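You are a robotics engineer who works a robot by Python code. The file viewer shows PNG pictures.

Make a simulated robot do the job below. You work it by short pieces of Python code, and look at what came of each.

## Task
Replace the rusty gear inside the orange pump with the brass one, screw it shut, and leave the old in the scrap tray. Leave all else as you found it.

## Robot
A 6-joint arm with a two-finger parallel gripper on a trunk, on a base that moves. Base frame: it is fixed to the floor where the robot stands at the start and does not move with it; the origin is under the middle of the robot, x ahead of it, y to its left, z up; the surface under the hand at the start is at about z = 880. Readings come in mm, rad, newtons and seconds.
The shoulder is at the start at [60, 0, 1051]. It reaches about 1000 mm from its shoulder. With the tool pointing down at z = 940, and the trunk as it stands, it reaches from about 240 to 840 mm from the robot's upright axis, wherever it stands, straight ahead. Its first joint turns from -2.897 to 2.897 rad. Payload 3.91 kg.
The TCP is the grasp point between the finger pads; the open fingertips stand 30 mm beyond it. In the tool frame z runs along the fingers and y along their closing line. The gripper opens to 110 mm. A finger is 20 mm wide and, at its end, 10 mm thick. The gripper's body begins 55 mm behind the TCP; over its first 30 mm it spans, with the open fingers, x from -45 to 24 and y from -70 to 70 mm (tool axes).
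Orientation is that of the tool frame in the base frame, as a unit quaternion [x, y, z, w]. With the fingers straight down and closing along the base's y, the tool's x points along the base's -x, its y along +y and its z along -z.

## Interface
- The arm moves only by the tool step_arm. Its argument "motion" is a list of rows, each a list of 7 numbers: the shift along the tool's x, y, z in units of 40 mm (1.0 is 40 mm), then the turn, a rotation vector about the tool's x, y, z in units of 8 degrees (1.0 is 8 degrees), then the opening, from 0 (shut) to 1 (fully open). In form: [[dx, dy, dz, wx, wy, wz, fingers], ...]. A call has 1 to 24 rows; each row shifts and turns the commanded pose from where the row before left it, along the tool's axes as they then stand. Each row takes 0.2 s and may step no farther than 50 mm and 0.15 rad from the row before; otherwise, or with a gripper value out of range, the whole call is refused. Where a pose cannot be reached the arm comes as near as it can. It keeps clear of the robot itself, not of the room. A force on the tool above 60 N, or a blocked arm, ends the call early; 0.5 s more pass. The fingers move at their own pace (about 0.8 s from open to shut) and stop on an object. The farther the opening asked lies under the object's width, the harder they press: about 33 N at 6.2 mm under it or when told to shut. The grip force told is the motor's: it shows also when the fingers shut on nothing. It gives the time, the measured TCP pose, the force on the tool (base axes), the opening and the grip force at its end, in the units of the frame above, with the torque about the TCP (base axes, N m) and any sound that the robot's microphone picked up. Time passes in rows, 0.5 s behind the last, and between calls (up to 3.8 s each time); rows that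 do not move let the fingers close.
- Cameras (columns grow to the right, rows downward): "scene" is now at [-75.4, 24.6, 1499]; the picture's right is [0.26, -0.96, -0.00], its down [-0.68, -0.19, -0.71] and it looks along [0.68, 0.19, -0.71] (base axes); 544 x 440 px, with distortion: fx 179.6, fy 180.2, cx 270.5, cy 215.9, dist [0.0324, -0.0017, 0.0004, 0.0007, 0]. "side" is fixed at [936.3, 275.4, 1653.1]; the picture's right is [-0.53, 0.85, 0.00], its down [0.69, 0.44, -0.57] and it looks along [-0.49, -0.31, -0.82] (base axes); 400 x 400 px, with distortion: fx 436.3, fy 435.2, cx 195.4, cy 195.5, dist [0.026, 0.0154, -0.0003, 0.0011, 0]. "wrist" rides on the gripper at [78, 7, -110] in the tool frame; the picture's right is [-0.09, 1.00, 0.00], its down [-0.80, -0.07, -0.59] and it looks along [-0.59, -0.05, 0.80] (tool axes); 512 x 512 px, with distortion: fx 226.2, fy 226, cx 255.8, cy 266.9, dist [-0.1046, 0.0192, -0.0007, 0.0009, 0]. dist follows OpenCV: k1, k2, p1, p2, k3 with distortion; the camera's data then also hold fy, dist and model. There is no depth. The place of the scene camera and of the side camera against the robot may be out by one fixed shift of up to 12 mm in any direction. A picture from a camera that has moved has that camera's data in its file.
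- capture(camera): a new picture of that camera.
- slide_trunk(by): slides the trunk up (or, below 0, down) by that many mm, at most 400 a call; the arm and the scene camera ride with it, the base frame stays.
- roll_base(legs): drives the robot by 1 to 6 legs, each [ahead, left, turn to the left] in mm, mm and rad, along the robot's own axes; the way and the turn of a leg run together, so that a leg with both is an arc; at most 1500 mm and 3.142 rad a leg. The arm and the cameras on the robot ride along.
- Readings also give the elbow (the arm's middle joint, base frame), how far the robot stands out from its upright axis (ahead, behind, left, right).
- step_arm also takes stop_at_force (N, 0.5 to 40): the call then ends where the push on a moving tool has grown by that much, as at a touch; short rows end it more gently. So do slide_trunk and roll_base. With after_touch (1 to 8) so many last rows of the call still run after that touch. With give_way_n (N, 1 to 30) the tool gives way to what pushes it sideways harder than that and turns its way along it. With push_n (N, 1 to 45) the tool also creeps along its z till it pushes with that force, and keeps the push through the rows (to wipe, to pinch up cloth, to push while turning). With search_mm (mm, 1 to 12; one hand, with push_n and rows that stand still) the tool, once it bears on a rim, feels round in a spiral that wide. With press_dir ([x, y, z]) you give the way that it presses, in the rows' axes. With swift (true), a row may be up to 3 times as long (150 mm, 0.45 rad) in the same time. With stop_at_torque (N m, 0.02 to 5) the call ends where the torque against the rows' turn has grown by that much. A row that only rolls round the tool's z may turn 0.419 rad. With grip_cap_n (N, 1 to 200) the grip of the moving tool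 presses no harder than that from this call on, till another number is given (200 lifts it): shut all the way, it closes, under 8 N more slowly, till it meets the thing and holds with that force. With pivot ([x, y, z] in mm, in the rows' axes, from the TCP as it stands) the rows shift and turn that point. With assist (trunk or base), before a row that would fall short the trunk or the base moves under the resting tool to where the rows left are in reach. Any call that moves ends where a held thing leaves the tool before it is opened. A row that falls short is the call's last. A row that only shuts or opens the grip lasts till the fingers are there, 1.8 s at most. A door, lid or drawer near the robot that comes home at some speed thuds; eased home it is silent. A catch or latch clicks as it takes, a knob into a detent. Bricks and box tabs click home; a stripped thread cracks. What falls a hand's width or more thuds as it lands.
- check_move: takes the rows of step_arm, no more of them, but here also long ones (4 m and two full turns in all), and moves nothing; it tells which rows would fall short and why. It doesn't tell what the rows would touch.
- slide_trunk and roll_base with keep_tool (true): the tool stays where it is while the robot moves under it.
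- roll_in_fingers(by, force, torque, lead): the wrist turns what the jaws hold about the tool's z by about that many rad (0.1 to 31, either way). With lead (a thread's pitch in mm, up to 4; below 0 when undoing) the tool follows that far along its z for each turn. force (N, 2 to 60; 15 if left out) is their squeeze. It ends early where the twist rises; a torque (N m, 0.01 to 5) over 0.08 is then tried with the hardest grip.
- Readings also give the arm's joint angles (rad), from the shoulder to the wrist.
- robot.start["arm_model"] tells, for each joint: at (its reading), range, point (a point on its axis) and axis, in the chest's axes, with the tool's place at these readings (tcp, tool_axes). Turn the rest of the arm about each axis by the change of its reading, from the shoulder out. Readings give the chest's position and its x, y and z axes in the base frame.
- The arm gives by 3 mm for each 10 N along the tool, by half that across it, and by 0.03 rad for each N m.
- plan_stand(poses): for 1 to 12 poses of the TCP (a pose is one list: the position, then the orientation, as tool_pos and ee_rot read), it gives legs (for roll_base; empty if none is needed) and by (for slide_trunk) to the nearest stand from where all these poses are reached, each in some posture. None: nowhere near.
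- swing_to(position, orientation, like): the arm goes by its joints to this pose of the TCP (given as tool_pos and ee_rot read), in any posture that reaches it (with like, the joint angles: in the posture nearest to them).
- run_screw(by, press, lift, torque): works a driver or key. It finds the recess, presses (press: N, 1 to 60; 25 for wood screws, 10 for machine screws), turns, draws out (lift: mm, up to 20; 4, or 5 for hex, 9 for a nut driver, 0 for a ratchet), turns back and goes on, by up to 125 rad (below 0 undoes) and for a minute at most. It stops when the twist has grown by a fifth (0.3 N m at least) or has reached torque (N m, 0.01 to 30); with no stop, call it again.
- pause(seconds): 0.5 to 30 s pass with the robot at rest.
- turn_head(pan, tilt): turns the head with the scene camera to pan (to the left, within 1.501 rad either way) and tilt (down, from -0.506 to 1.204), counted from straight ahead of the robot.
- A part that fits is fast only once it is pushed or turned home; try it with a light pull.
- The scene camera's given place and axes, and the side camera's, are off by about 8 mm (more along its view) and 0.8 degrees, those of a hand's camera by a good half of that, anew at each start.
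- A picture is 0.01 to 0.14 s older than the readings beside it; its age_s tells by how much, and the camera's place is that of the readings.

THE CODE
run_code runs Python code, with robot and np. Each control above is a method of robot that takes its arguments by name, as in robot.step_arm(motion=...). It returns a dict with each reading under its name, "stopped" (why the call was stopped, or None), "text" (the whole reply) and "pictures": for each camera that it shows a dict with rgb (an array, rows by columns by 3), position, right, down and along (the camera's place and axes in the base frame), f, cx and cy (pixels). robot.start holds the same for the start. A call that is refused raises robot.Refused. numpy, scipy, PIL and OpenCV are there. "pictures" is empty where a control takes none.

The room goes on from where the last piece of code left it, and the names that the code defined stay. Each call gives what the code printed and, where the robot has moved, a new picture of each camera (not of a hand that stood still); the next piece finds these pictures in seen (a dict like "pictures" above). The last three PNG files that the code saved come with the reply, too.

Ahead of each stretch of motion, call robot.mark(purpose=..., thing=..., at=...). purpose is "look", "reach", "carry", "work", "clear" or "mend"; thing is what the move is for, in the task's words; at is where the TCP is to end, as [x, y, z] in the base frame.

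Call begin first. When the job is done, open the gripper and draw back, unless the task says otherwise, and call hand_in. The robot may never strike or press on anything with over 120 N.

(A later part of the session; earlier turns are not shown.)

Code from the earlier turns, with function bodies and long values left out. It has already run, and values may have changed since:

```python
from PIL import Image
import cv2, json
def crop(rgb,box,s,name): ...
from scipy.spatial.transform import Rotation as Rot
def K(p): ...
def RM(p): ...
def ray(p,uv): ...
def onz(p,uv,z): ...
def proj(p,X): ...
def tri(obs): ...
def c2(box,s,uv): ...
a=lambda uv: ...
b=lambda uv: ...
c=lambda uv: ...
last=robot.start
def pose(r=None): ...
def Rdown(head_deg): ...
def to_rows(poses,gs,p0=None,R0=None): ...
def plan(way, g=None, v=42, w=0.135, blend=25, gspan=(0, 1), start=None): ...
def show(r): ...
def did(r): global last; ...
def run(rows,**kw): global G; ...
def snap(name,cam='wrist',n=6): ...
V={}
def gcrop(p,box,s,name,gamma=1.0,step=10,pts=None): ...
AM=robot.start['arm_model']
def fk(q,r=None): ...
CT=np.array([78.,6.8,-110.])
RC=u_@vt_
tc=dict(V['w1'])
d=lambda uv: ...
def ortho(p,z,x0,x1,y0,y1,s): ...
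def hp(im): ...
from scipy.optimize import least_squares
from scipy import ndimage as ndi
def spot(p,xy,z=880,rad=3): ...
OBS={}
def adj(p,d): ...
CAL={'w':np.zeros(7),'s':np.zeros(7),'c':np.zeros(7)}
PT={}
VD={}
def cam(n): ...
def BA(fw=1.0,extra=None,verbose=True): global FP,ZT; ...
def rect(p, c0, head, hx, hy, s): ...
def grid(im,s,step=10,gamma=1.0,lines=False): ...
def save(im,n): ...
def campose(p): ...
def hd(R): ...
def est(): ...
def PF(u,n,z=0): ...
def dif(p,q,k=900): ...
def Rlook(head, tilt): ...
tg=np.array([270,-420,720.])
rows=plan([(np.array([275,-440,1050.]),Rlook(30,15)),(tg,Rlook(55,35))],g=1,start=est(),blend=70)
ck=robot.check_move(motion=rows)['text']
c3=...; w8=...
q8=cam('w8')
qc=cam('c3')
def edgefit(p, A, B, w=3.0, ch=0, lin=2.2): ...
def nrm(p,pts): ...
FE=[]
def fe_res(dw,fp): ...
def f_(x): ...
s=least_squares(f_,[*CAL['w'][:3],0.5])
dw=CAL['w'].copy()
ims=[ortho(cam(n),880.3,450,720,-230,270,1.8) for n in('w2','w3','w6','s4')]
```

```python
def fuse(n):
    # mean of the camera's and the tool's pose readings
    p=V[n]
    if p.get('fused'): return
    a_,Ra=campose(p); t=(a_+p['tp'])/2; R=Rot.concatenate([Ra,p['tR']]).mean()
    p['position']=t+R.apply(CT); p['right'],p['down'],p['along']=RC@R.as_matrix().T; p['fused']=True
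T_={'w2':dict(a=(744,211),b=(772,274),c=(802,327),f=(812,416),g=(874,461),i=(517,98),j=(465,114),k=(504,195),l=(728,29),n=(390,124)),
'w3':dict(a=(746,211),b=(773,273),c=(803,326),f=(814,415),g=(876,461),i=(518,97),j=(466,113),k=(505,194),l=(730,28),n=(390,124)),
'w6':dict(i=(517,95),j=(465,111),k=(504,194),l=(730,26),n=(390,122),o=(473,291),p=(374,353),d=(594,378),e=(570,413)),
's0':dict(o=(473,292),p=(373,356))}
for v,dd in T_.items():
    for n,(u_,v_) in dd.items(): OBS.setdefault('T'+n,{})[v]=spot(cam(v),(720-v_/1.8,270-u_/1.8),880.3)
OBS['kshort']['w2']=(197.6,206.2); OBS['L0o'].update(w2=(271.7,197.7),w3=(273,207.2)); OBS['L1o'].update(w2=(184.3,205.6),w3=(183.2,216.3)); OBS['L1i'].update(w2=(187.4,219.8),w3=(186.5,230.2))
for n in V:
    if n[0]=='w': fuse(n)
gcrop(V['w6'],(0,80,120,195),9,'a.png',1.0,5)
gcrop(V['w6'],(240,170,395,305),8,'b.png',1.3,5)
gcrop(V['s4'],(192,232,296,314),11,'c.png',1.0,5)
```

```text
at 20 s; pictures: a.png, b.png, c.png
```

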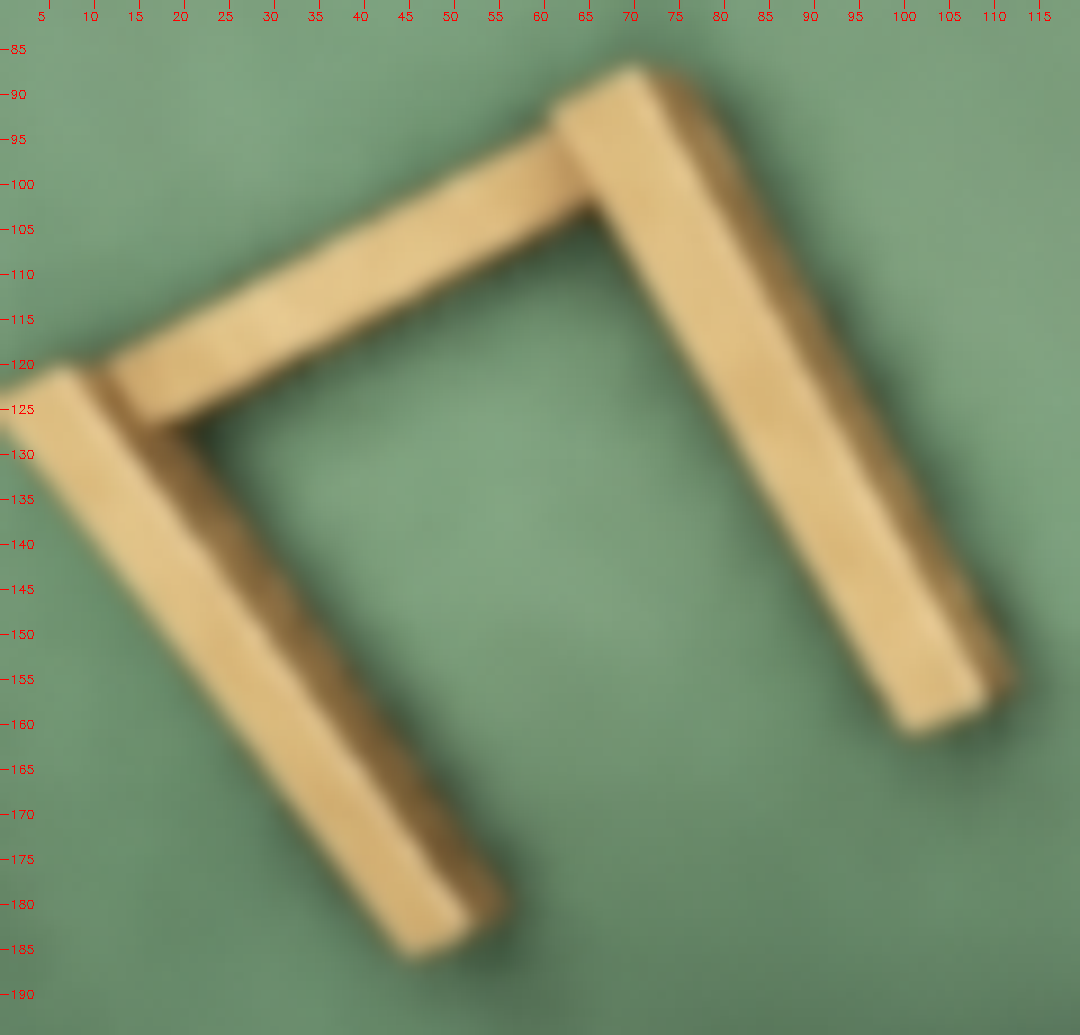

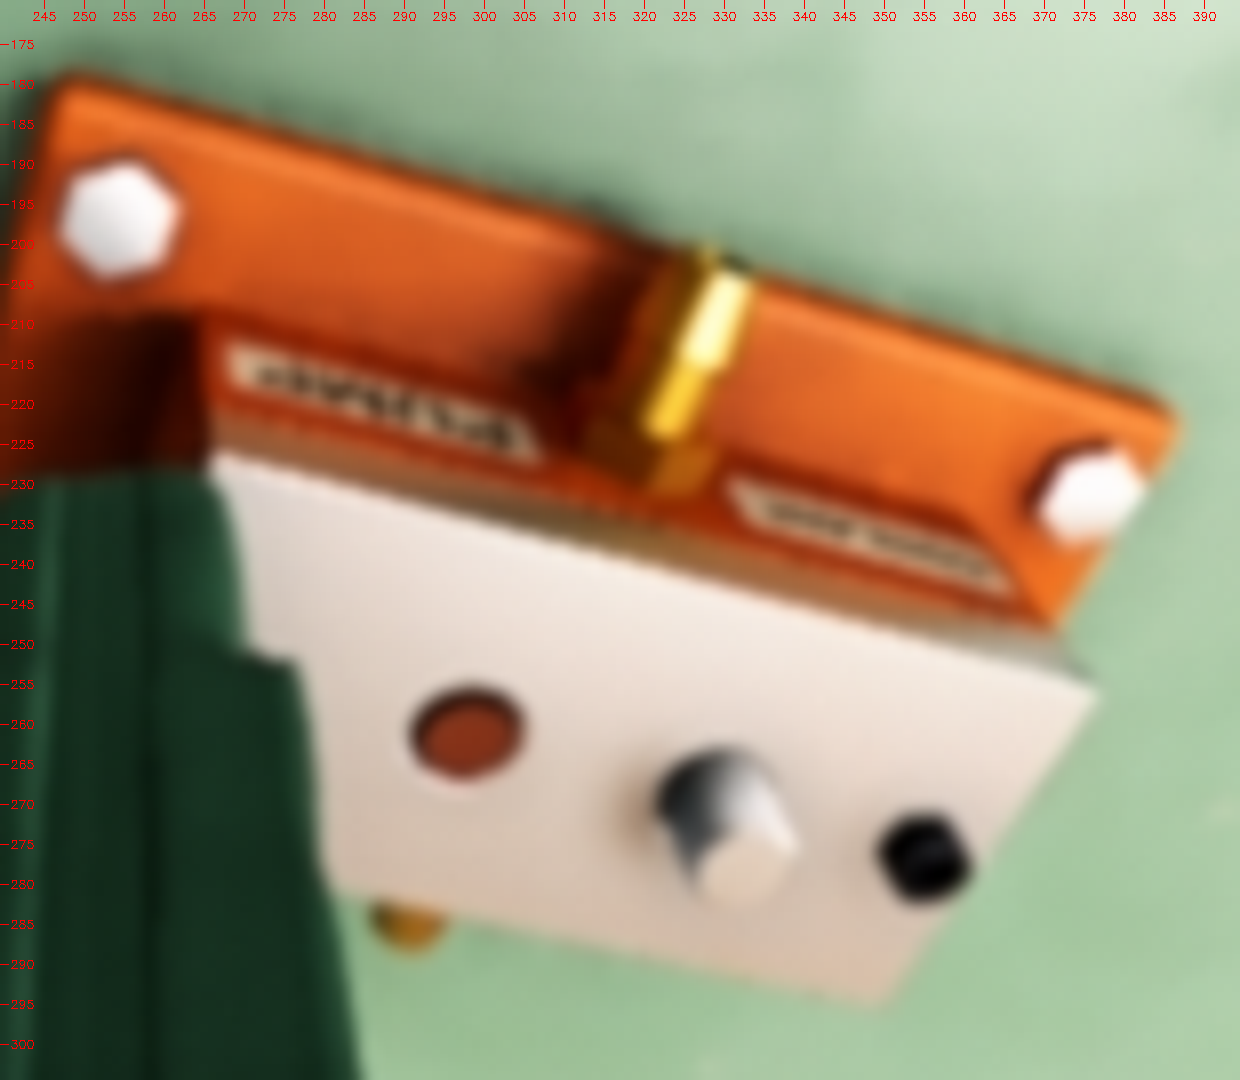

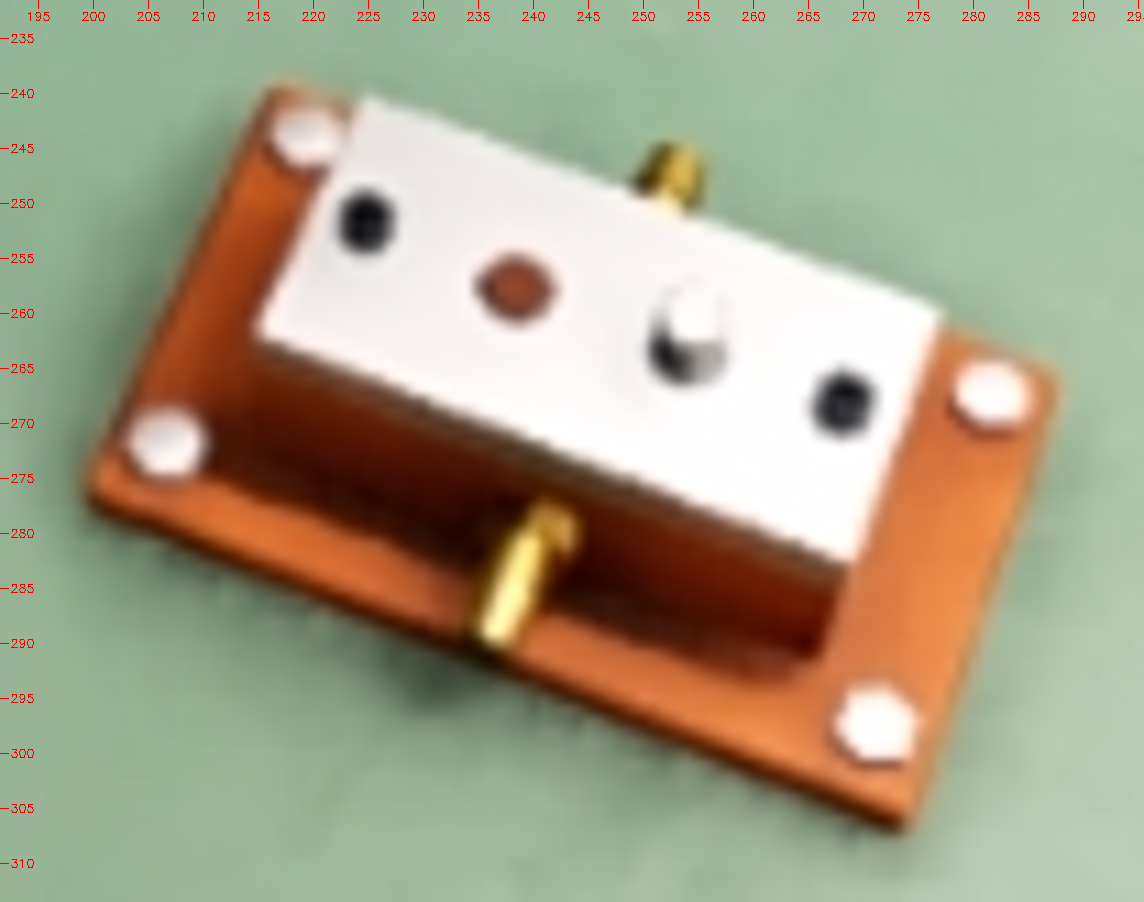

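```python
OBS['R0o']['w6']=(70,86.5); OBS['L1o']['w6']=(45,186.7); OBS['L1i']['w6']=(52.4,182.6)
OBS['R1o']={'w6':(109.8,157.6),'s0':(159.5,222.3)}; OBS['R1i']={'w6':(100.6,162),'s0':(154.3,222.9)}
OBS['bolt1']['w6']=(254.4,197); OBS['c1']['w6']=(266,225.7); OBS['c1']['s0']=(224.6,239.9); OBS['c4']['s0']=(214.5,261.9)
OBS['c2']={'w6':(377.2,255.6),'s0':(277.6,260)}; OBS['c3']={'w6':(349.7,295.5),'s0':(269,283)}
OBS['bolt2']={'w6':(375.9,231.6),'s0':(281.7,267.3)}
OBS['hole']={'w6':(298,261),'s0':(238.4,257.7),'w0':(489.3,246.8)}
OBS['sB']={'w6':(355.1,276.8),'s0':(268.2,268.2)}; OBS['sA']={'w0':(476.8,250.7),'s0':(224.8,251.7)}
OBS['shafttop']={'w6':(332.8,277.9),'s0':(254.3,259.8)}
OBS['rail']={'w6':(15.8,127.8),'w1':(258.8,181.7),'w2':(262.3,213.8)}
def BA(extra=None,verbose=True,pr_pts=True):
    global ZT,FP
    names=[n for n in OBS if len(OBS[n])>1]; views=sorted({v for n in names for v in OBS[n]}); wv=[v for v in views if v[0]=='w']
    X0=[PT.get(n,tri([(cam(v),uv) for v,uv in OBS[n].items()])[0]) for n in names]
    x0=np.r_[CAL['w'],CAL['s'],880,0,0.4,0,np.zeros(6*len(wv)),np.ravel(X0)]
    def un(x): return x[:7],x[7:14],x[14],x[15:18],x[18:18+6*len(wv)].reshape(-1,6),x[18+6*len(wv):].reshape(-1,3)
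    idx={v:[i for i,n in enumerate(names) if v in OBS[n]] for v in views}
    def res(x,pr=False):
        dw,ds,zt,fp,vd,X=un(x); out=[dw/np.array([3,3,6,.006,.006,.006,.004]),ds/np.array([8,8,12,.012,.012,.012,.004]),fp/np.array([.7,1.,FZSD]),(vd/np.array([.6,.6,.6,.0012,.0012,.0012])).ravel()]
        for v in views:
            q=adj(adj(V[v],dw),vd[wv.index(v)]) if v[0]=='w' else adj(V[v],ds)
            e=proj(q,X[idx[v]])-np.array([OBS[names[i]][v] for i in idx[v]]); out.append(e.ravel()/0.3)
            if pr: print(v,'rms %.2f'%np.sqrt((e**2).mean()),[(names[i],np.round(k,1).tolist()) for i,k in zip(idx[v],e) if abs(k).max()>0.8],vd[wv.index(v)]*[1,1,1,1e3,1e3,1e3] if v[0]=='w' else '')
        out.append(np.array([(X[i,2]-zt)/0.05 for i,n in enumerate(names) if n[0]=='T']))
        out.append(fe_res(dw,fp)/0.25)
        if extra: out.append(np.array(extra(dict(zip(names,X)),zt)))
        return np.concatenate(out)
    s=least_squares(res,x0,x_scale='jac',loss='soft_l1',f_scale=2); dw,ds,ZT,FP,vd,X=un(s.x)
    CAL['w'],CAL['s']=dw,ds; PT.update(zip(names,X)); VD.update(zip(wv,vd))
    sd=np.sqrt(np.diag(np.linalg.pinv(s.jac.T@s.jac)))
    res(s.x,verbose); print('w',np.round(dw,4).tolist(),'sd',np.round(sd[:7],4).tolist(),'\ntable',ZT,sd[14],'fing',FP,'cam',adj(tc,dw)['position'])
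    for n in names:
        if n[0]!='T' and pr_pts: print(n,PT[n])
FZSD=0.3
def ex(X,zt): return [(X[a_][2]-X[b_][2])/0.1 for a_,b_ in[('c1','c2'),('c1','c3'),('c1','c4'),('c1','hole'),('sA','sB'),('bolt1','bolt2'),('L0o','L1o'),('L0o','L1i'),('L0o','R0o'),('L0o','R1o'),('L0o','R1i')]]
BA(ex)
def handpose(n):
    q=cam(n); t=adj(tc,CAL['w']); R=Rot.from_matrix(RM(q).T@RM(t)); return q['position']-R.apply(t['position']),R
p_,R_=handpose('w3'); print(p_,R_.inv().apply([PT['L0o']-p_,PT['kshort']-p_,PT['ktip']-p_]))
```

```text
s0 rms 0.18 [] 
w0 rms 0.22 [] [-0.1   0.21 -0.05 -0.14 -0.11  0.81]
w1 rms 0.66 [('Td', [-3.2, 0.3]), ('Te', [-2.0, 0.3]), ('R0o', [1.0, -0.1])] [ 0.13 -0.51  0.59  0.21 -0.23  0.65]
w2 rms 0.14 [] [-0.13 -0.07 -0.1   0.26 -0.31 -0.24]
w3 rms 0.17 [] [-0.41  0.39  0.02 -0.61  0.39 -0.31]
w6 rms 0.16 [] [-0.08 -0.18 -0.56  0.31 -0.01 -0.18]
w [1.2124, -4.1454, 9.1805, 0.0001, 0.0021, 0.0028, 0.0066] sd [0.2317, 0.5675, 0.696, 0.002, 0.0014, 0.0011, 0.0028] 
table 878.9654782982911 0.7023543072630677 fing [ 0.22  0.48 -0.03] cam [  75.79    7.82 -100.15]
ktip [531.71 -47.12 890.  ]
kshort [616.22 -96.22 889.38]
L0o [ 581.08 -126.47  886.69]
L1o [623.59 -90.24 886.7 ]
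L1i [617.39 -82.52 886.67]
R0o [529.27 -65.26 886.7 ]
bolt1 [552.78 102.54 893.09]
c1 [558.77 115.47 930.05]
c4 [608.52 123.44 930.06]
R1o [572.1  -28.85 886.7 ]
R1i [579.16 -36.73 886.7 ]
c2 [543.44 218.76 930.04]
c3 [592.94 226.21 930.06]
bolt2 [533.27 229.14 893.09]
hole [578.04 156.15 930.06]
sB [569.42 212.34 933.8 ]
sA [582.24 129.32 933.8 ]
shafttop [573.   185.37 944.9 ]
rail [ 578.78 -113.69  884.94]
[576.75 -99.77 916.95] [[ 23.04  14.03  30.32]
 [ 22.71 -32.35  27.74]
 [-69.4    0.34  26.65]]
at 20 s; pictures: none, as the robot has not moved
```

```python
robot.mark(purpose='mend',thing='hex key',at=[269,-416,320])
r=did(robot.slide_trunk(by=-400)); print(r['elbow'],r['chest position'],r['trunk travel left (down, up)'])
w9=snap('w9',n=10); c4=snap('c4','scene',10)
gcrop(w9,(0,0,512,512),2,'a.png',0.5,50); gcrop(c4,(100,60,544,335),4,'b.png',0.6,20)
```

```text
t 24.9 pos [ 268.7 -416.5  320.4] head -124.9 z [0.33, 0.469, -0.819] F [1.0, -0.4, 0.4] M [0.01, -0.04, 0.01] gap 108.3 grip 0.0 q [1.201, 1.255, 0.0, 1.281, 0.583, 1.054, -2.571] stopped None
[201.5, -367.2, 831.5] [0.4, -1.1, 652.2] [-66.0, 474.0]
at 25 s; pictures: scene, wrist, side, a.png, b.png
```

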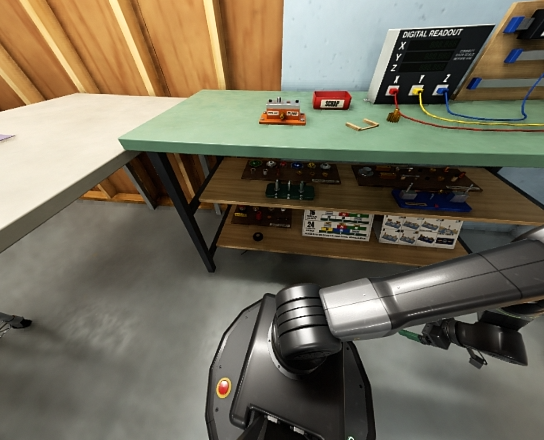

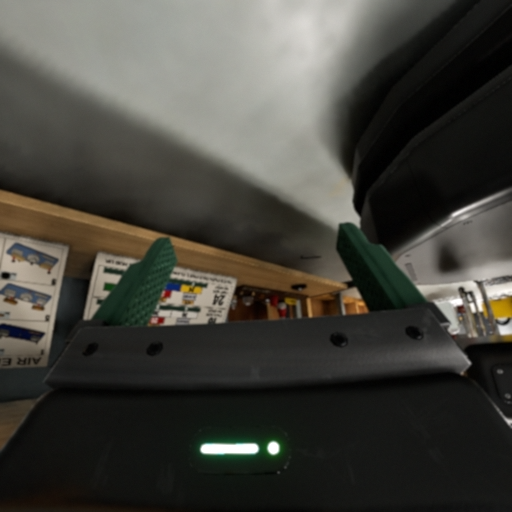

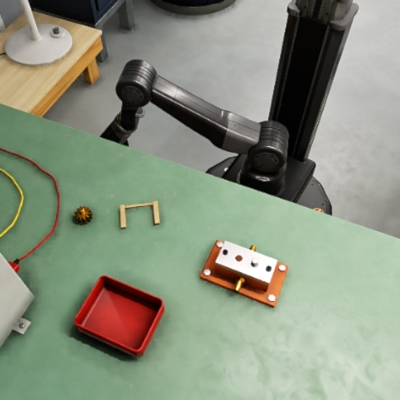

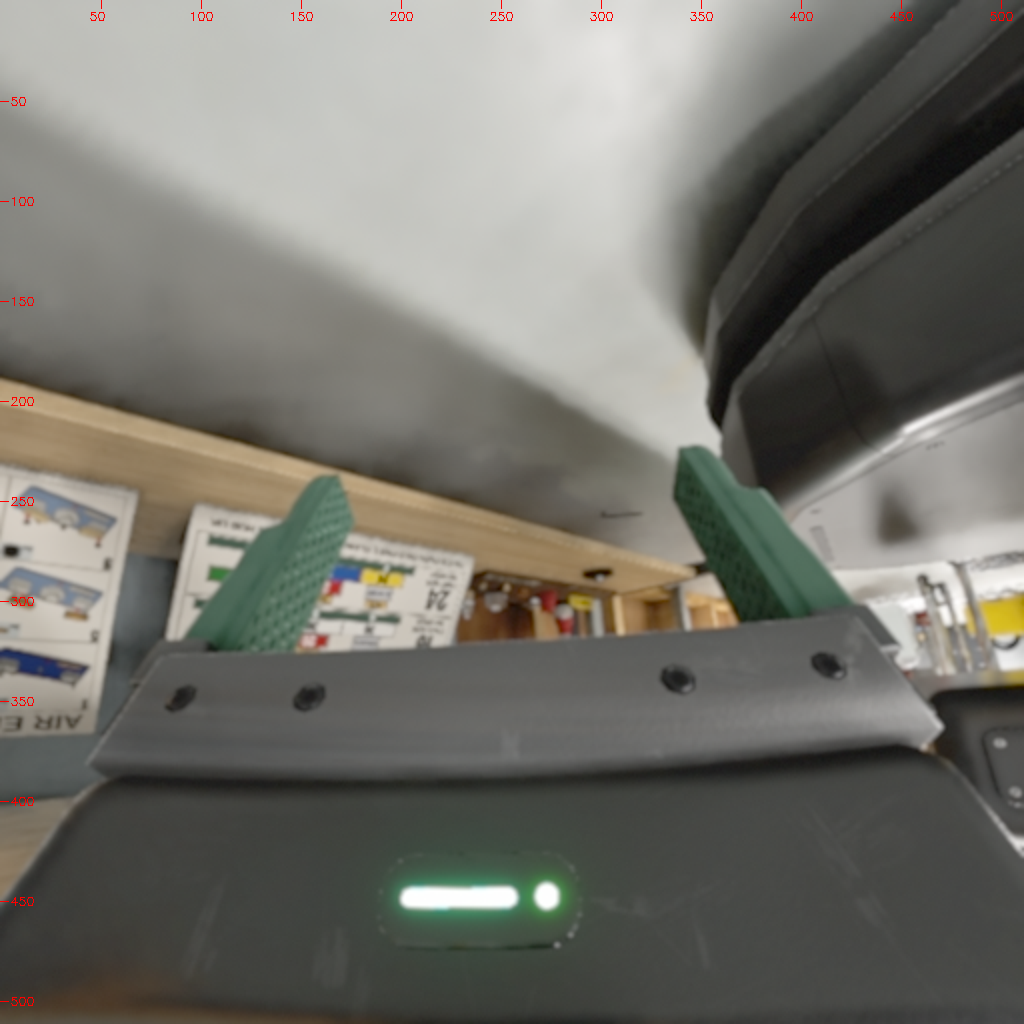

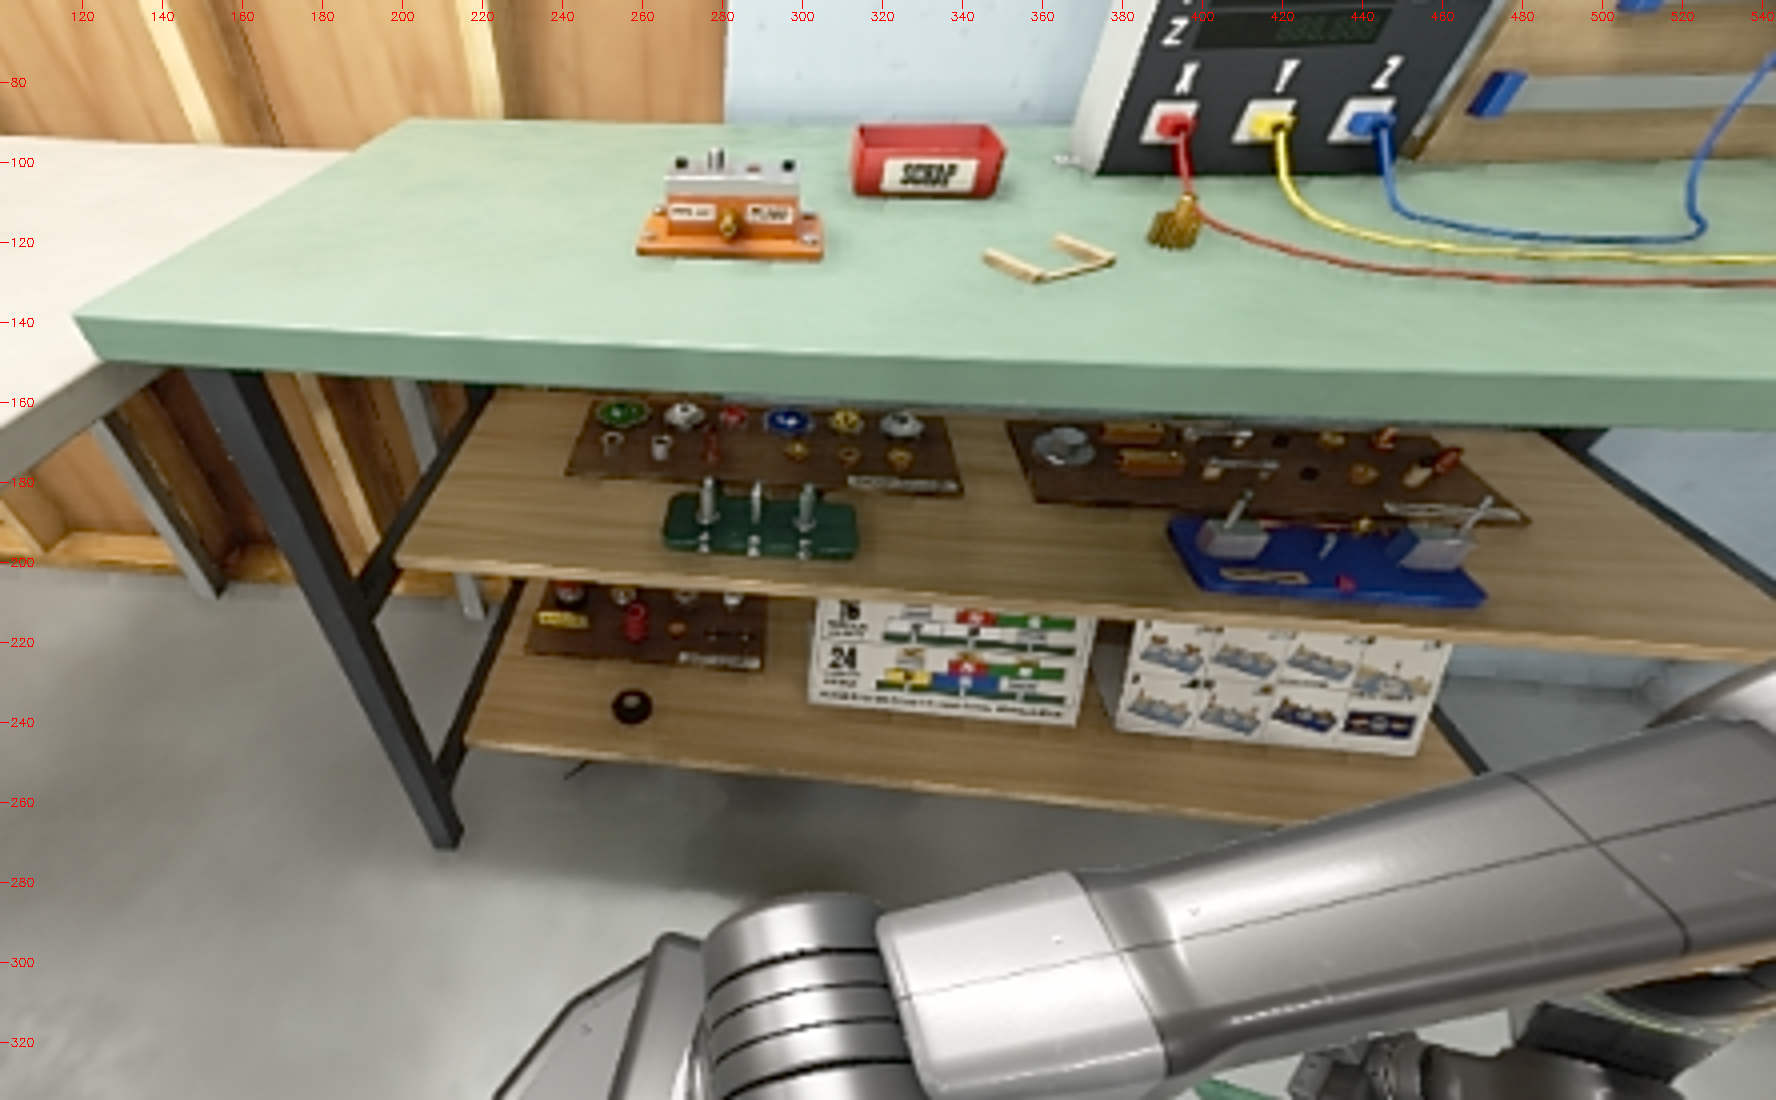

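```python
BH=8.7; RB=Rot.from_euler('z',BH,degrees=True)
toB=lambda p:RB.inv().apply(np.array(p,float)); frB=lambda *p:RB.apply(np.array(p,float))
q9=cam('w9'); q4=cam('c4')
print('tip',toB(tri([(q8,(309,185)),(q9,(321,256.5))])[0]),toB(onz(q9,(321,256.5),2)),toB(onz(q4,(240.5,253.5),2)),'bend',toB(onz(q9,(301.5,258),2)))
print('low corner',toB(tri([(q8,(334,213)),(qc,(226.5,274)),(q4,(216,245))])[0]),'up corner',toB(tri([(q8,(346,283)),(qc,(215.5,246.5)),(q4,(197,198))])[0]))
for z in(125,135,145,155): print(z,toB(onz(q9,(0,189.5),z)),toB(onz(q9,(250,261),z)),toB(onz(q8,(100,72),z)),toB(onz(q8,(250,162),z)),toB(onz(q4,(400,265.5),z)))
print('up',toB(onz(q4,(400,211.5),517)),toB(onz(q4,(540,221),517)),'top edge',toB(onz(q4,(350,148.5),880)),toB(onz(q4,(350,161),840)))
JI=[0,1,3,4,5,6]
def fkall(q,r=None):
    r=r or last; pts=[np.array(AM['point'][i]) for i in(1,3,4,5)]+[np.array(AM['tcp'])]; lev=[1,3,4,5,7]; M=np.array(AM['tool_axes']).T
    for i in range(6,-1,-1):
        ax=np.array(AM['axis'][i])
        if not ax.any(): continue
        Q=Rot.from_rotvec(ax/np.linalg.norm(ax)*(q[i]-AM['at'][i])).as_matrix(); o=np.array(AM['point'][i]); M=Q@M
        pts=[o+Q@(p-o) if l>i else p for p,l in zip(pts,lev)]
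    return np.array(pts)+np.array(r['chest position']),M
def ik(p,R,q0):
    def f(x):
        q=np.zeros(7); q[JI]=x; P_,M=fkall(q); return np.r_[P_[-1]-p,200*(Rot.from_matrix(M)*R.inv()).as_rotvec(),0.05*(x-np.array(q0)[JI])]
    q=np.zeros(7); q[JI]=least_squares(f,np.array(q0)[JI]).x; return q
HAND=np.array([[x,y,z] for x in(-24,24) for y in(-70,70) for z in(-55,-115)]+[[-48,y,z] for y in(-20,20) for z in(-55,-110)]+[[78+x,7+y,-110+z] for x in(-20,20) for y in(-16,16) for z in(-20,20)]+[[x,y,30] for x in(-10,10) for y in(-15,15)])
def sim(rows,every=2):
    p,R=pose(); q=np.array(last['joint angles'])
    for i,r_ in enumerate(rows):
        p=p+R.apply(np.array(r_[:3])*40); R=R*Rot.from_rotvec(np.radians(8)*np.array(r_[3:6])); q=ik(p,R,q)
        if i%every==every-1 or i==len(rows)-1:
            P_,M=fkall(q); B=toB(P_); H=toB(p+R.apply(HAND))
            print(i,q[JI],'elb',B[1].round(),'j4',B[2].round(),'wr',B[3].round(),'hand n<%.0f t<%.0f z>%.0f r>%.0f'%(H[:,0].max(),H[:,1].max(),H[:,2].min(),np.linalg.norm(H[:,:2],axis=1).min()))
def sweep(a,rad=385,zw=275,tilt=30):
    R=Rlook(a+90,tilt); w=np.array([60+rad*np.cos(np.radians(a)),rad*np.sin(np.radians(a)),zw]); return w+R.apply([0,0,205]),R
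way=[sweep(-60,430,285),sweep(-45,400),sweep(-30),sweep(-15),sweep(0),sweep(15,400),(frB(440,270,110),Rlook(70,12)),(frB(480,320,75),Rlook(BH,0))]
rows=plan(way,g=0.5,v=32,w=0.11,start=est()); print(len(rows)); sim(rows,3)
```

```text
tip [613.21 342.19   1.54] [613.29 340.64   2.  ] [616.71 332.18   2.  ] bend [678.2  280.21   2.  ]
low corner [570.78 466.13 146.25] up corner [577.95 478.23 519.95]
125 [ 564.47 -651.71  125.  ] [ 590.06 -111.69  125.  ] [ 589.1  -584.81  125.  ] [594.76 -84.83 125.  ] [ 570.57 -660.58  125.  ]
135 [ 545.2  -646.69  135.  ] [ 569.69 -129.79  135.  ] [ 581.62 -584.01  135.  ] [587.2  -91.91 135.  ] [ 563.98 -653.45  135.  ]
145 [ 525.92 -641.67  145.  ] [ 549.32 -147.9   145.  ] [ 574.15 -583.21  145.  ] [579.64 -98.99 145.  ] [ 557.4  -646.33  145.  ]
155 [ 506.64 -636.65  155.  ] [ 528.95 -166.    155.  ] [ 566.67 -582.41  155.  ] [ 572.07 -106.08  155.  ] [ 550.82 -639.21  155.  ]
up [ 602.24 -487.6   517.  ] [  604.73 -1025.04   517.  ] top edge [ 427.11 -124.56  880.  ] [ 435.08 -138.32  840.  ]
43
2 [ 1.14  1.37  1.29  0.72  0.87 -2.55] elb [ 172. -405.  788.] j4 [ 174. -413.  663.] wr [ 148. -498.  425.] hand n<272 t<-379 z>224 r>422
5 [ 1.06  1.52  1.26  0.94  0.69 -2.57] elb [ 208. -410.  723.] j4 [ 206. -403.  598.] wr [ 183. -450.  350.] hand n<305 t<-341 z>144 r>412
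8 [ 0.96  1.67  1.2   1.18  0.57 -2.62] elb [ 250. -398.  661.] j4 [ 243. -382.  537.] wr [ 224. -400.  285.] hand n<346 t<-298 z>76 r>393
11 [ 0.77  1.69  1.24  1.26  0.55 -2.72] elb [ 321. -354.  652.] j4 [ 306. -335.  529.] wr [ 285. -341.  276.] hand n<404 t<-229 z>68 r>378
14 [ 0.56  1.69  1.27  1.31  0.54 -2.79] elb [ 387. -291.  649.] j4 [ 365. -273.  527.] wr [ 340. -273.  275.] hand n<457 t<-155 z>66 r>369
17 [ 0.33  1.7   1.28  1.33  0.54 -2.82] elb [ 443. -209.  649.] j4 [ 416. -195.  527.] wr [ 390. -199.  275.] hand n<498 t<-81 z>66 r>370
20 [ 0.09  1.7   1.28  1.33  0.54 -2.81] elb [ 479. -113.  649.] j4 [ 450. -106.  527.] wr [ 425. -116.  275.] hand n<519 t<9 z>66 r>371
23 [-0.15  1.69  1.27  1.31  0.54 -2.78] elb [492.  -9. 649.] j4 [463. -10. 527.] wr [446. -27. 275.] hand n<520 t<100 z>66 r>377
26 [-0.38  1.68  1.26  1.35  0.48 -2.66] elb [481.  88. 657.] j4 [456.  82. 534.] wr [447.  65. 281.] hand n<516 t<182 z>68 r>385
29 [-0.6   1.63  1.28  1.45  0.26 -2.27] elb [449. 177. 676.] j4 [429. 167. 552.] wr [427. 157. 299.] hand n<511 t<253 z>73 r>397
32 [-0.87  1.62  1.26  0.7   0.1  -0.98] elb [385. 274. 680.] j4 [371. 262. 556.] wr [421. 239. 308.] hand n<507 t<322 z>76 r>401
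35 [-0.93  1.66  1.24  0.14  0.11 -0.05] elb [369. 293. 664.] j4 [354. 278. 540.] wr [435. 267. 300.] hand n<511 t<352 z>66 r>421
38 [-0.94  1.69  1.15 -0.02  0.23  0.44] elb [365. 297. 649.] j4 [355. 288. 525.] wr [453. 294. 291.] hand n<513 t<375 z>56 r>448
41 [-0.94  1.73  1.02 -0.    0.38  0.74] elb [363. 298. 633.] j4 [362. 296. 507.] wr [475. 318. 281.] hand n<525 t<389 z>46 r>485
42 [-0.94  1.74  0.99  0.    0.41  0.79] elb [363. 298. 630.] j4 [363. 298. 504.] wr [478. 321. 280.] hand n<527 t<391 z>45 r>492
at 25 s; pictures: none, as the robot has not moved
```

```python
way=[sweep(-60,430,285),sweep(-45,400),sweep(-30),sweep(-15),sweep(0),sweep(15,390),sweep(30,415),(frB(460,330,92),Rlook(90,20)),(frB(480,335,75),Rlook(BH,0))]
rows=plan(way,g=0.5,v=36,w=0.12,start=est()); print(len(rows)); sim(rows,4)
robot.mark(purpose='mend',thing='hex key',at=way[-1][0].tolist())
r=run(rows)
w10=snap('w10',n=10); q10=cam('w10')
gcrop(w10,(100,180,420,340),5,'a.png',0.6,10,pts=proj(q10,[frB(613,341,2),frB(678,280,2)]))
```

```text
43
3 [ 1.1   1.44  1.29  0.83  0.78 -2.55] elb [ 190. -409.  757.] j4 [ 190. -409.  631.] wr [ 165. -474.  387.] hand n<288 t<-360 z>184 r>416
7 [ 0.96  1.67  1.2   1.18  0.57 -2.63] elb [ 252. -397.  661.] j4 [ 245. -381.  536.] wr [ 226. -398.  284.] hand n<347 t<-296 z>76 r>392
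11 [ 0.65  1.69  1.26  1.29  0.55 -2.77] elb [ 359. -322.  650.] j4 [ 340. -302.  527.] wr [ 316. -304.  275.] hand n<435 t<-188 z>66 r>372
15 [ 0.31  1.7   1.28  1.33  0.54 -2.81] elb [ 447. -201.  649.] j4 [ 420. -187.  527.] wr [ 394. -192.  275.] hand n<501 t<-74 z>66 r>370
19 [-0.06  1.7   1.28  1.32  0.54 -2.8 ] elb [490. -50. 649.] j4 [460. -48. 527.] wr [439. -62. 275.] hand n<521 t<65 z>66 r>374
23 [-0.43  1.69  1.24  1.28  0.55 -2.74] elb [476. 108. 650.] j4 [451. 101. 527.] wr [446.  80. 275.] hand n<509 t<206 z>66 r>382
27 [-0.69  1.68  1.15  1.26  0.42 -2.34] elb [430. 213. 657.] j4 [420. 207. 532.] wr [445. 199. 280.] hand n<511 t<308 z>63 r>426
31 [-0.86  1.68  1.07  0.91  0.22 -1.38] elb [387. 274. 656.] j4 [385. 272. 531.] wr [446. 272. 285.] hand n<531 t<365 z>57 r>451
35 [-0.94  1.7   1.08  0.33  0.18 -0.28] elb [363. 299. 647.] j4 [359. 294. 521.] wr [449. 298. 285.] hand n<528 t<391 z>51 r>453
39 [-0.96  1.73  1.03  0.01  0.31  0.51] elb [356. 305. 635.] j4 [354. 302. 510.] wr [464. 323. 282.] hand n<523 t<406 z>47 r>476
42 [-0.96  1.75  0.96  0.    0.44  0.81] elb [357. 304. 627.] j4 [360. 306. 501.] wr [478. 336. 280.] hand n<526 t<406 z>45 r>502
t 30.9 pos [391.6 238.6  97.8] head -68.7 z [-0.181, 0.461, -0.869] F [-0.3, -0.4, 0.3] M [0.01, 0.01, 0.01] gap 78.9 grip 0.0 q [-0.421, 1.689, 0.0, 1.25, 1.276, 0.545, -2.745] stopped None
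   > joints allow a turn about the tool's z of: [5.76, -0.175]
t 35.3 pos [423.8 403.5  72.3] head -171.7 z [0.0, -0.004, -1.0] F [0.2, 0.1, -0.9] M [-0.01, -0.04, 0.0] gap 53.9 grip 0.0 q [-0.958, 1.749, 0.0, 0.958, -0.003, 0.433, 0.813] stopped None
   > joints allow a turn about the tool's z of: [2.094, -3.84]
at 35 s; pictures: scene, wrist, side, a.png
```

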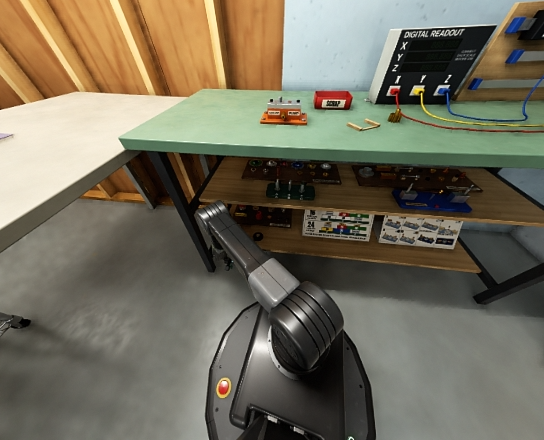

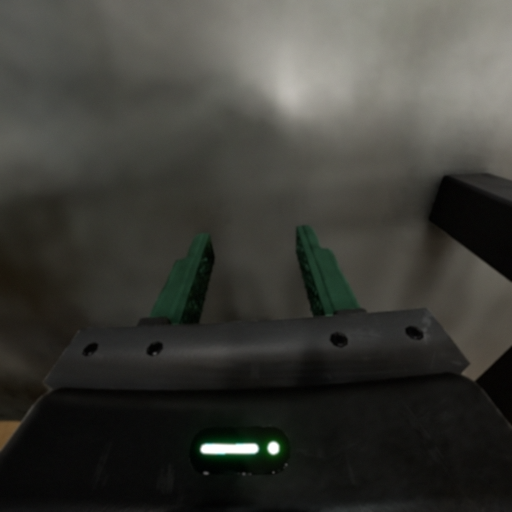

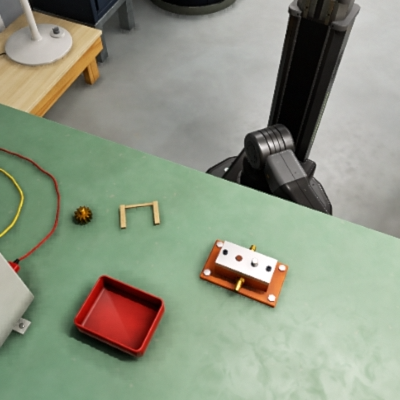

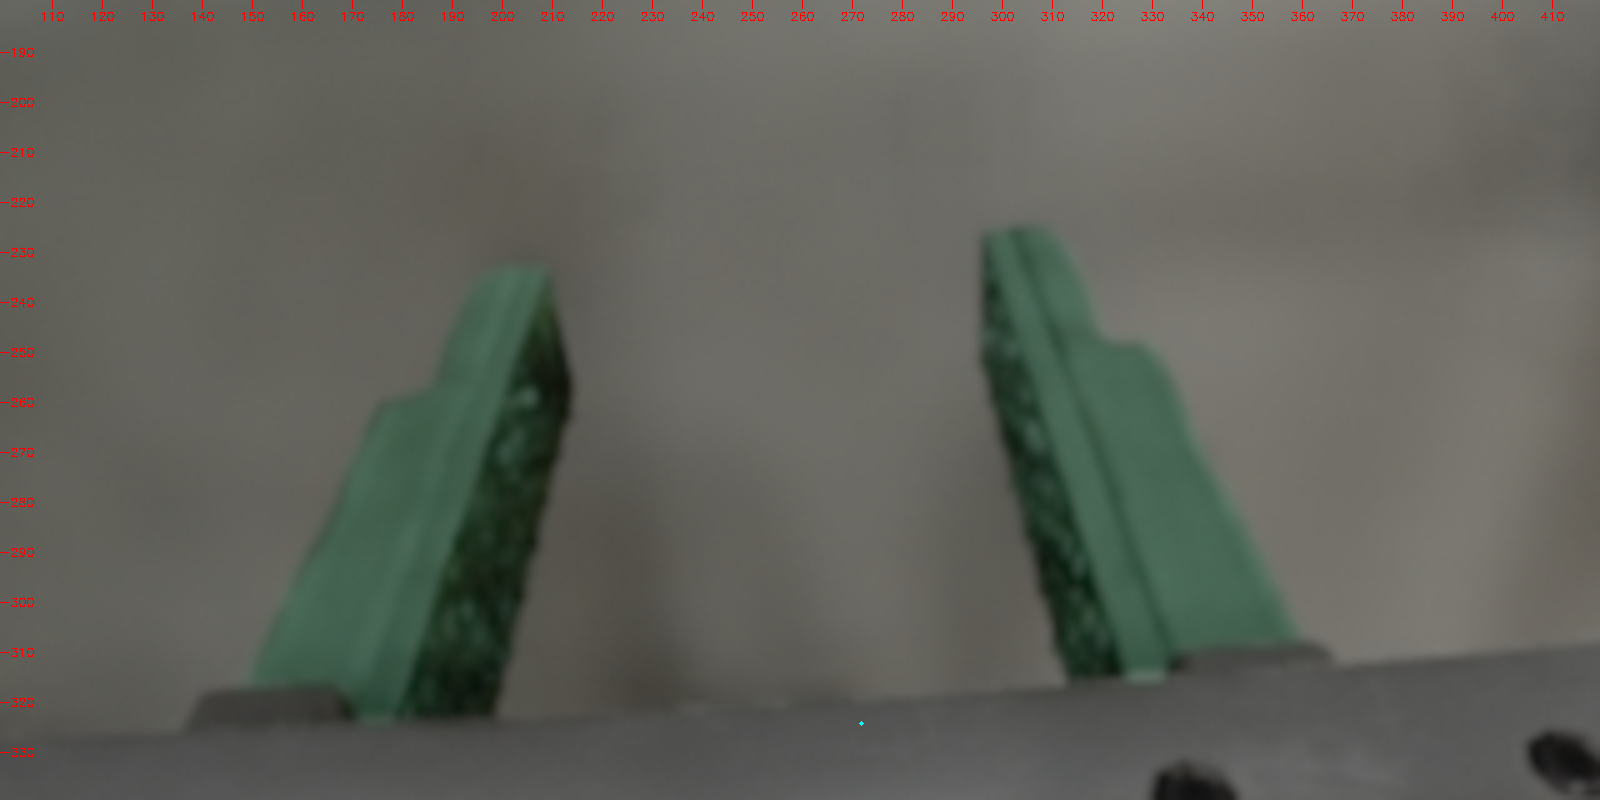

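```python
print('leg',toB(onz(q10,(443,177),0)),toB(onz(q10,(429,219),0)))
way=[(frB(525,330,62),Rlook(BH,42))]
rows=plan(way,g=0.5,v=25,w=0.09,start=est()); print(len(rows)); sim(rows,2)
sim(plan(way+[(frB(620,330,30),Rlook(BH,52))],v=25,w=0.09),30)
ck=robot.check_move(motion=rows)['text']; print(ck)
if 'every row is in reach' in ck:
    robot.mark(purpose='mend',thing='hex key',at=way[-1][0].tolist())
    r=run(rows)
    w11=snap('w11',n=10); q11=cam('w11')
    gcrop(w11,(100,130,420,340),5,'a.png',0.6,10,pts=proj(q11,[frB(613,341,2),frB(678,280,2),frB(575,330,145),frB(575,330,125)]))
```

```text
leg [457.52 484.15   0.  ] [493.58 484.32   0.  ]
10
1 [-0.97  1.76  1.05 -0.34  0.27  1.15] elb [354. 309. 623.] j4 [348. 302. 498.] wr [463. 335. 274.] hand n<529 t<405 z>39 r>497
3 [-0.86  1.77  1.19 -1.74  0.19  2.44] elb [387. 274. 616.] j4 [365. 255. 494.] wr [440. 334. 265.] hand n<528 t<404 z>37 r>490
5 [-0.84  1.8   1.18 -2.15  0.34  2.82] elb [393. 265. 605.] j4 [369. 246. 483.] wr [419. 333. 251.] hand n<530 t<403 z>34 r>487
7 [-0.84  1.84  1.16 -2.28  0.51  2.95] elb [388. 267. 588.] j4 [363. 245. 467.] wr [400. 332. 231.] hand n<543 t<401 z>33 r>486
9 [-0.86  1.88  1.14 -2.33  0.64  3.  ] elb [383. 268. 571.] j4 [357. 246. 451.] wr [388. 331. 214.] hand n<553 t<401 z>33 r>487
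13 [-0.77  2.06  0.75 -2.3   0.66  2.83] elb [388. 227. 497.] j4 [381. 222. 372.] wr [458. 330. 156.] hand n<650 t<400 z>4 r>559
every row is in reach
t 38.0 pos [469.5 408.1  64.1] head -171.5 z [0.654, 0.106, -0.749] F [0.9, 0.4, 0.4] M [-0.03, -0.02, 0.01] gap 53.9 grip 0.0 q [-0.855, 1.866, 0.0, 1.143, -2.339, 0.628, 3.009] stopped None
   > joints allow a turn about the tool's z of: [0.0, -5.934]
at 38 s; pictures: scene, wrist, side, a.png
```

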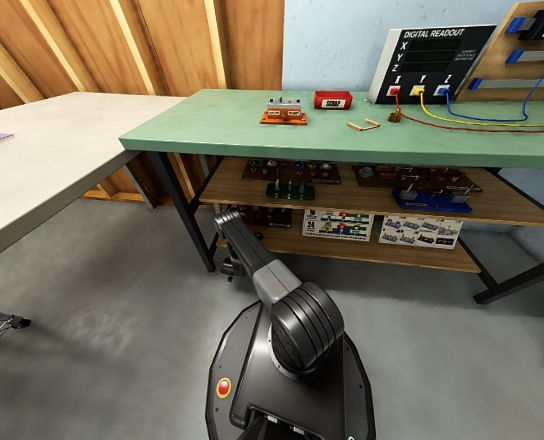

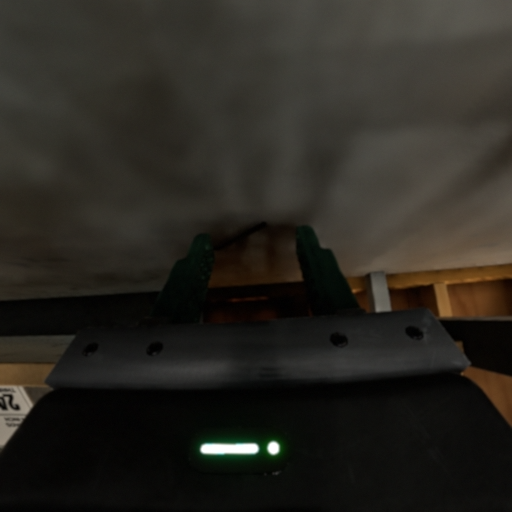

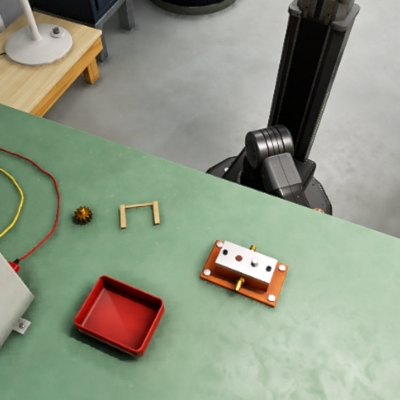

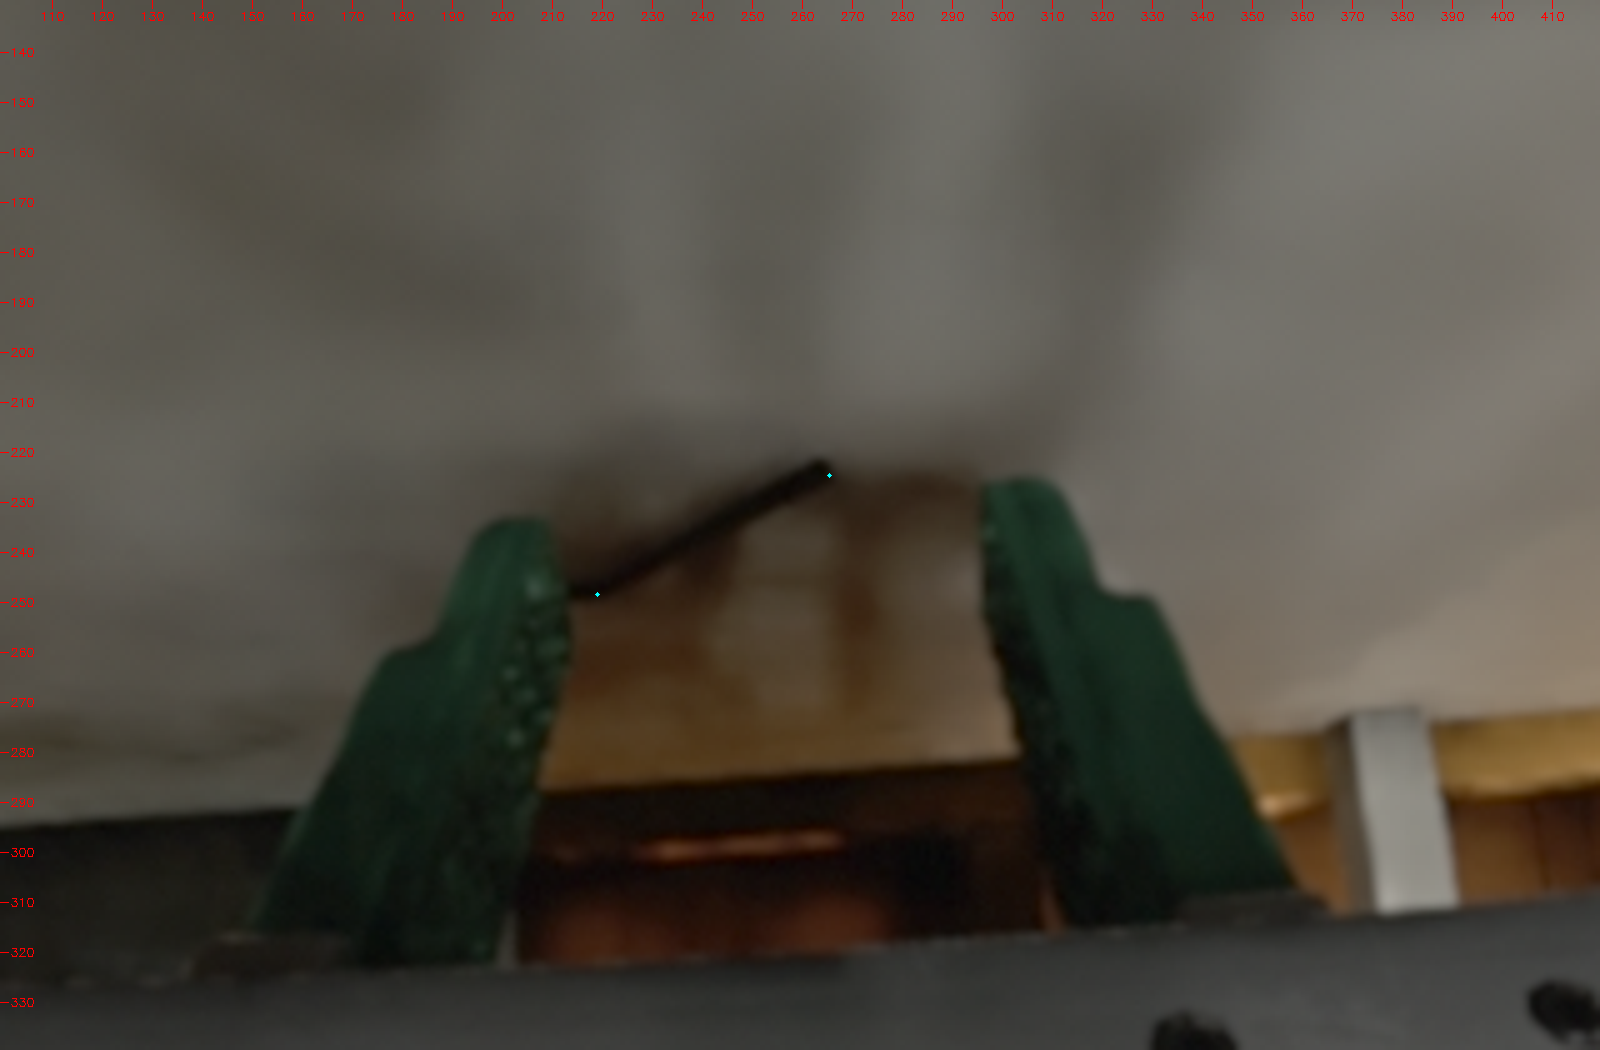

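```python
def onn(q,uv,n):
    o,d=ray(q,uv); o=toB(o); d=toB(d); return o+d*(n-o[0])/d[0]
for n in(570,578): print(onn(q11,(20,363.5),n),onn(q11,(20,376),n))
print(toB(tri([(q8,(309,185)),(q9,(321,256.5)),(q11,(264.2,223.3))])[0]),toB(onz(q11,(264.2,223.3),2.5)),toB(onz(q11,(224,244.6),2.5)),toB(q11['position']))
gcrop(w11,(0,310,90,420),9,'a.png',0.5,10)
# hand outline against side pictures
ims=[]
for sn,wn,box in(('s1','w1',(55,110,165,210)),('s3','w6',(170,140,280,240))):
    p_,R_=handpose(wn); pts=[[-45,y,z] for y in(-16,16) for z in(-55,-110)]+[[78,7,-110],[-24,-70,-55],[24,-70,-55]]
    gcrop(V[sn],box,8,'b.png',0.45,10,pts=proj(cam(sn),p_+R_.apply(pts))); ims.append(np.array(Image.open('b.png')))
save(np.hstack(ims),'b.png')
```

```text
[570.   126.94 119.89] [570.   128.04 129.91]
[578.   116.9  121.36] [578.   118.05 131.85]
[612.19 340.51   1.96] [608.32 340.02   2.5 ] [663.18 289.68   2.5 ] [401.46 338.49  88.93]
at 38 s; pictures: a.png, b.png
```

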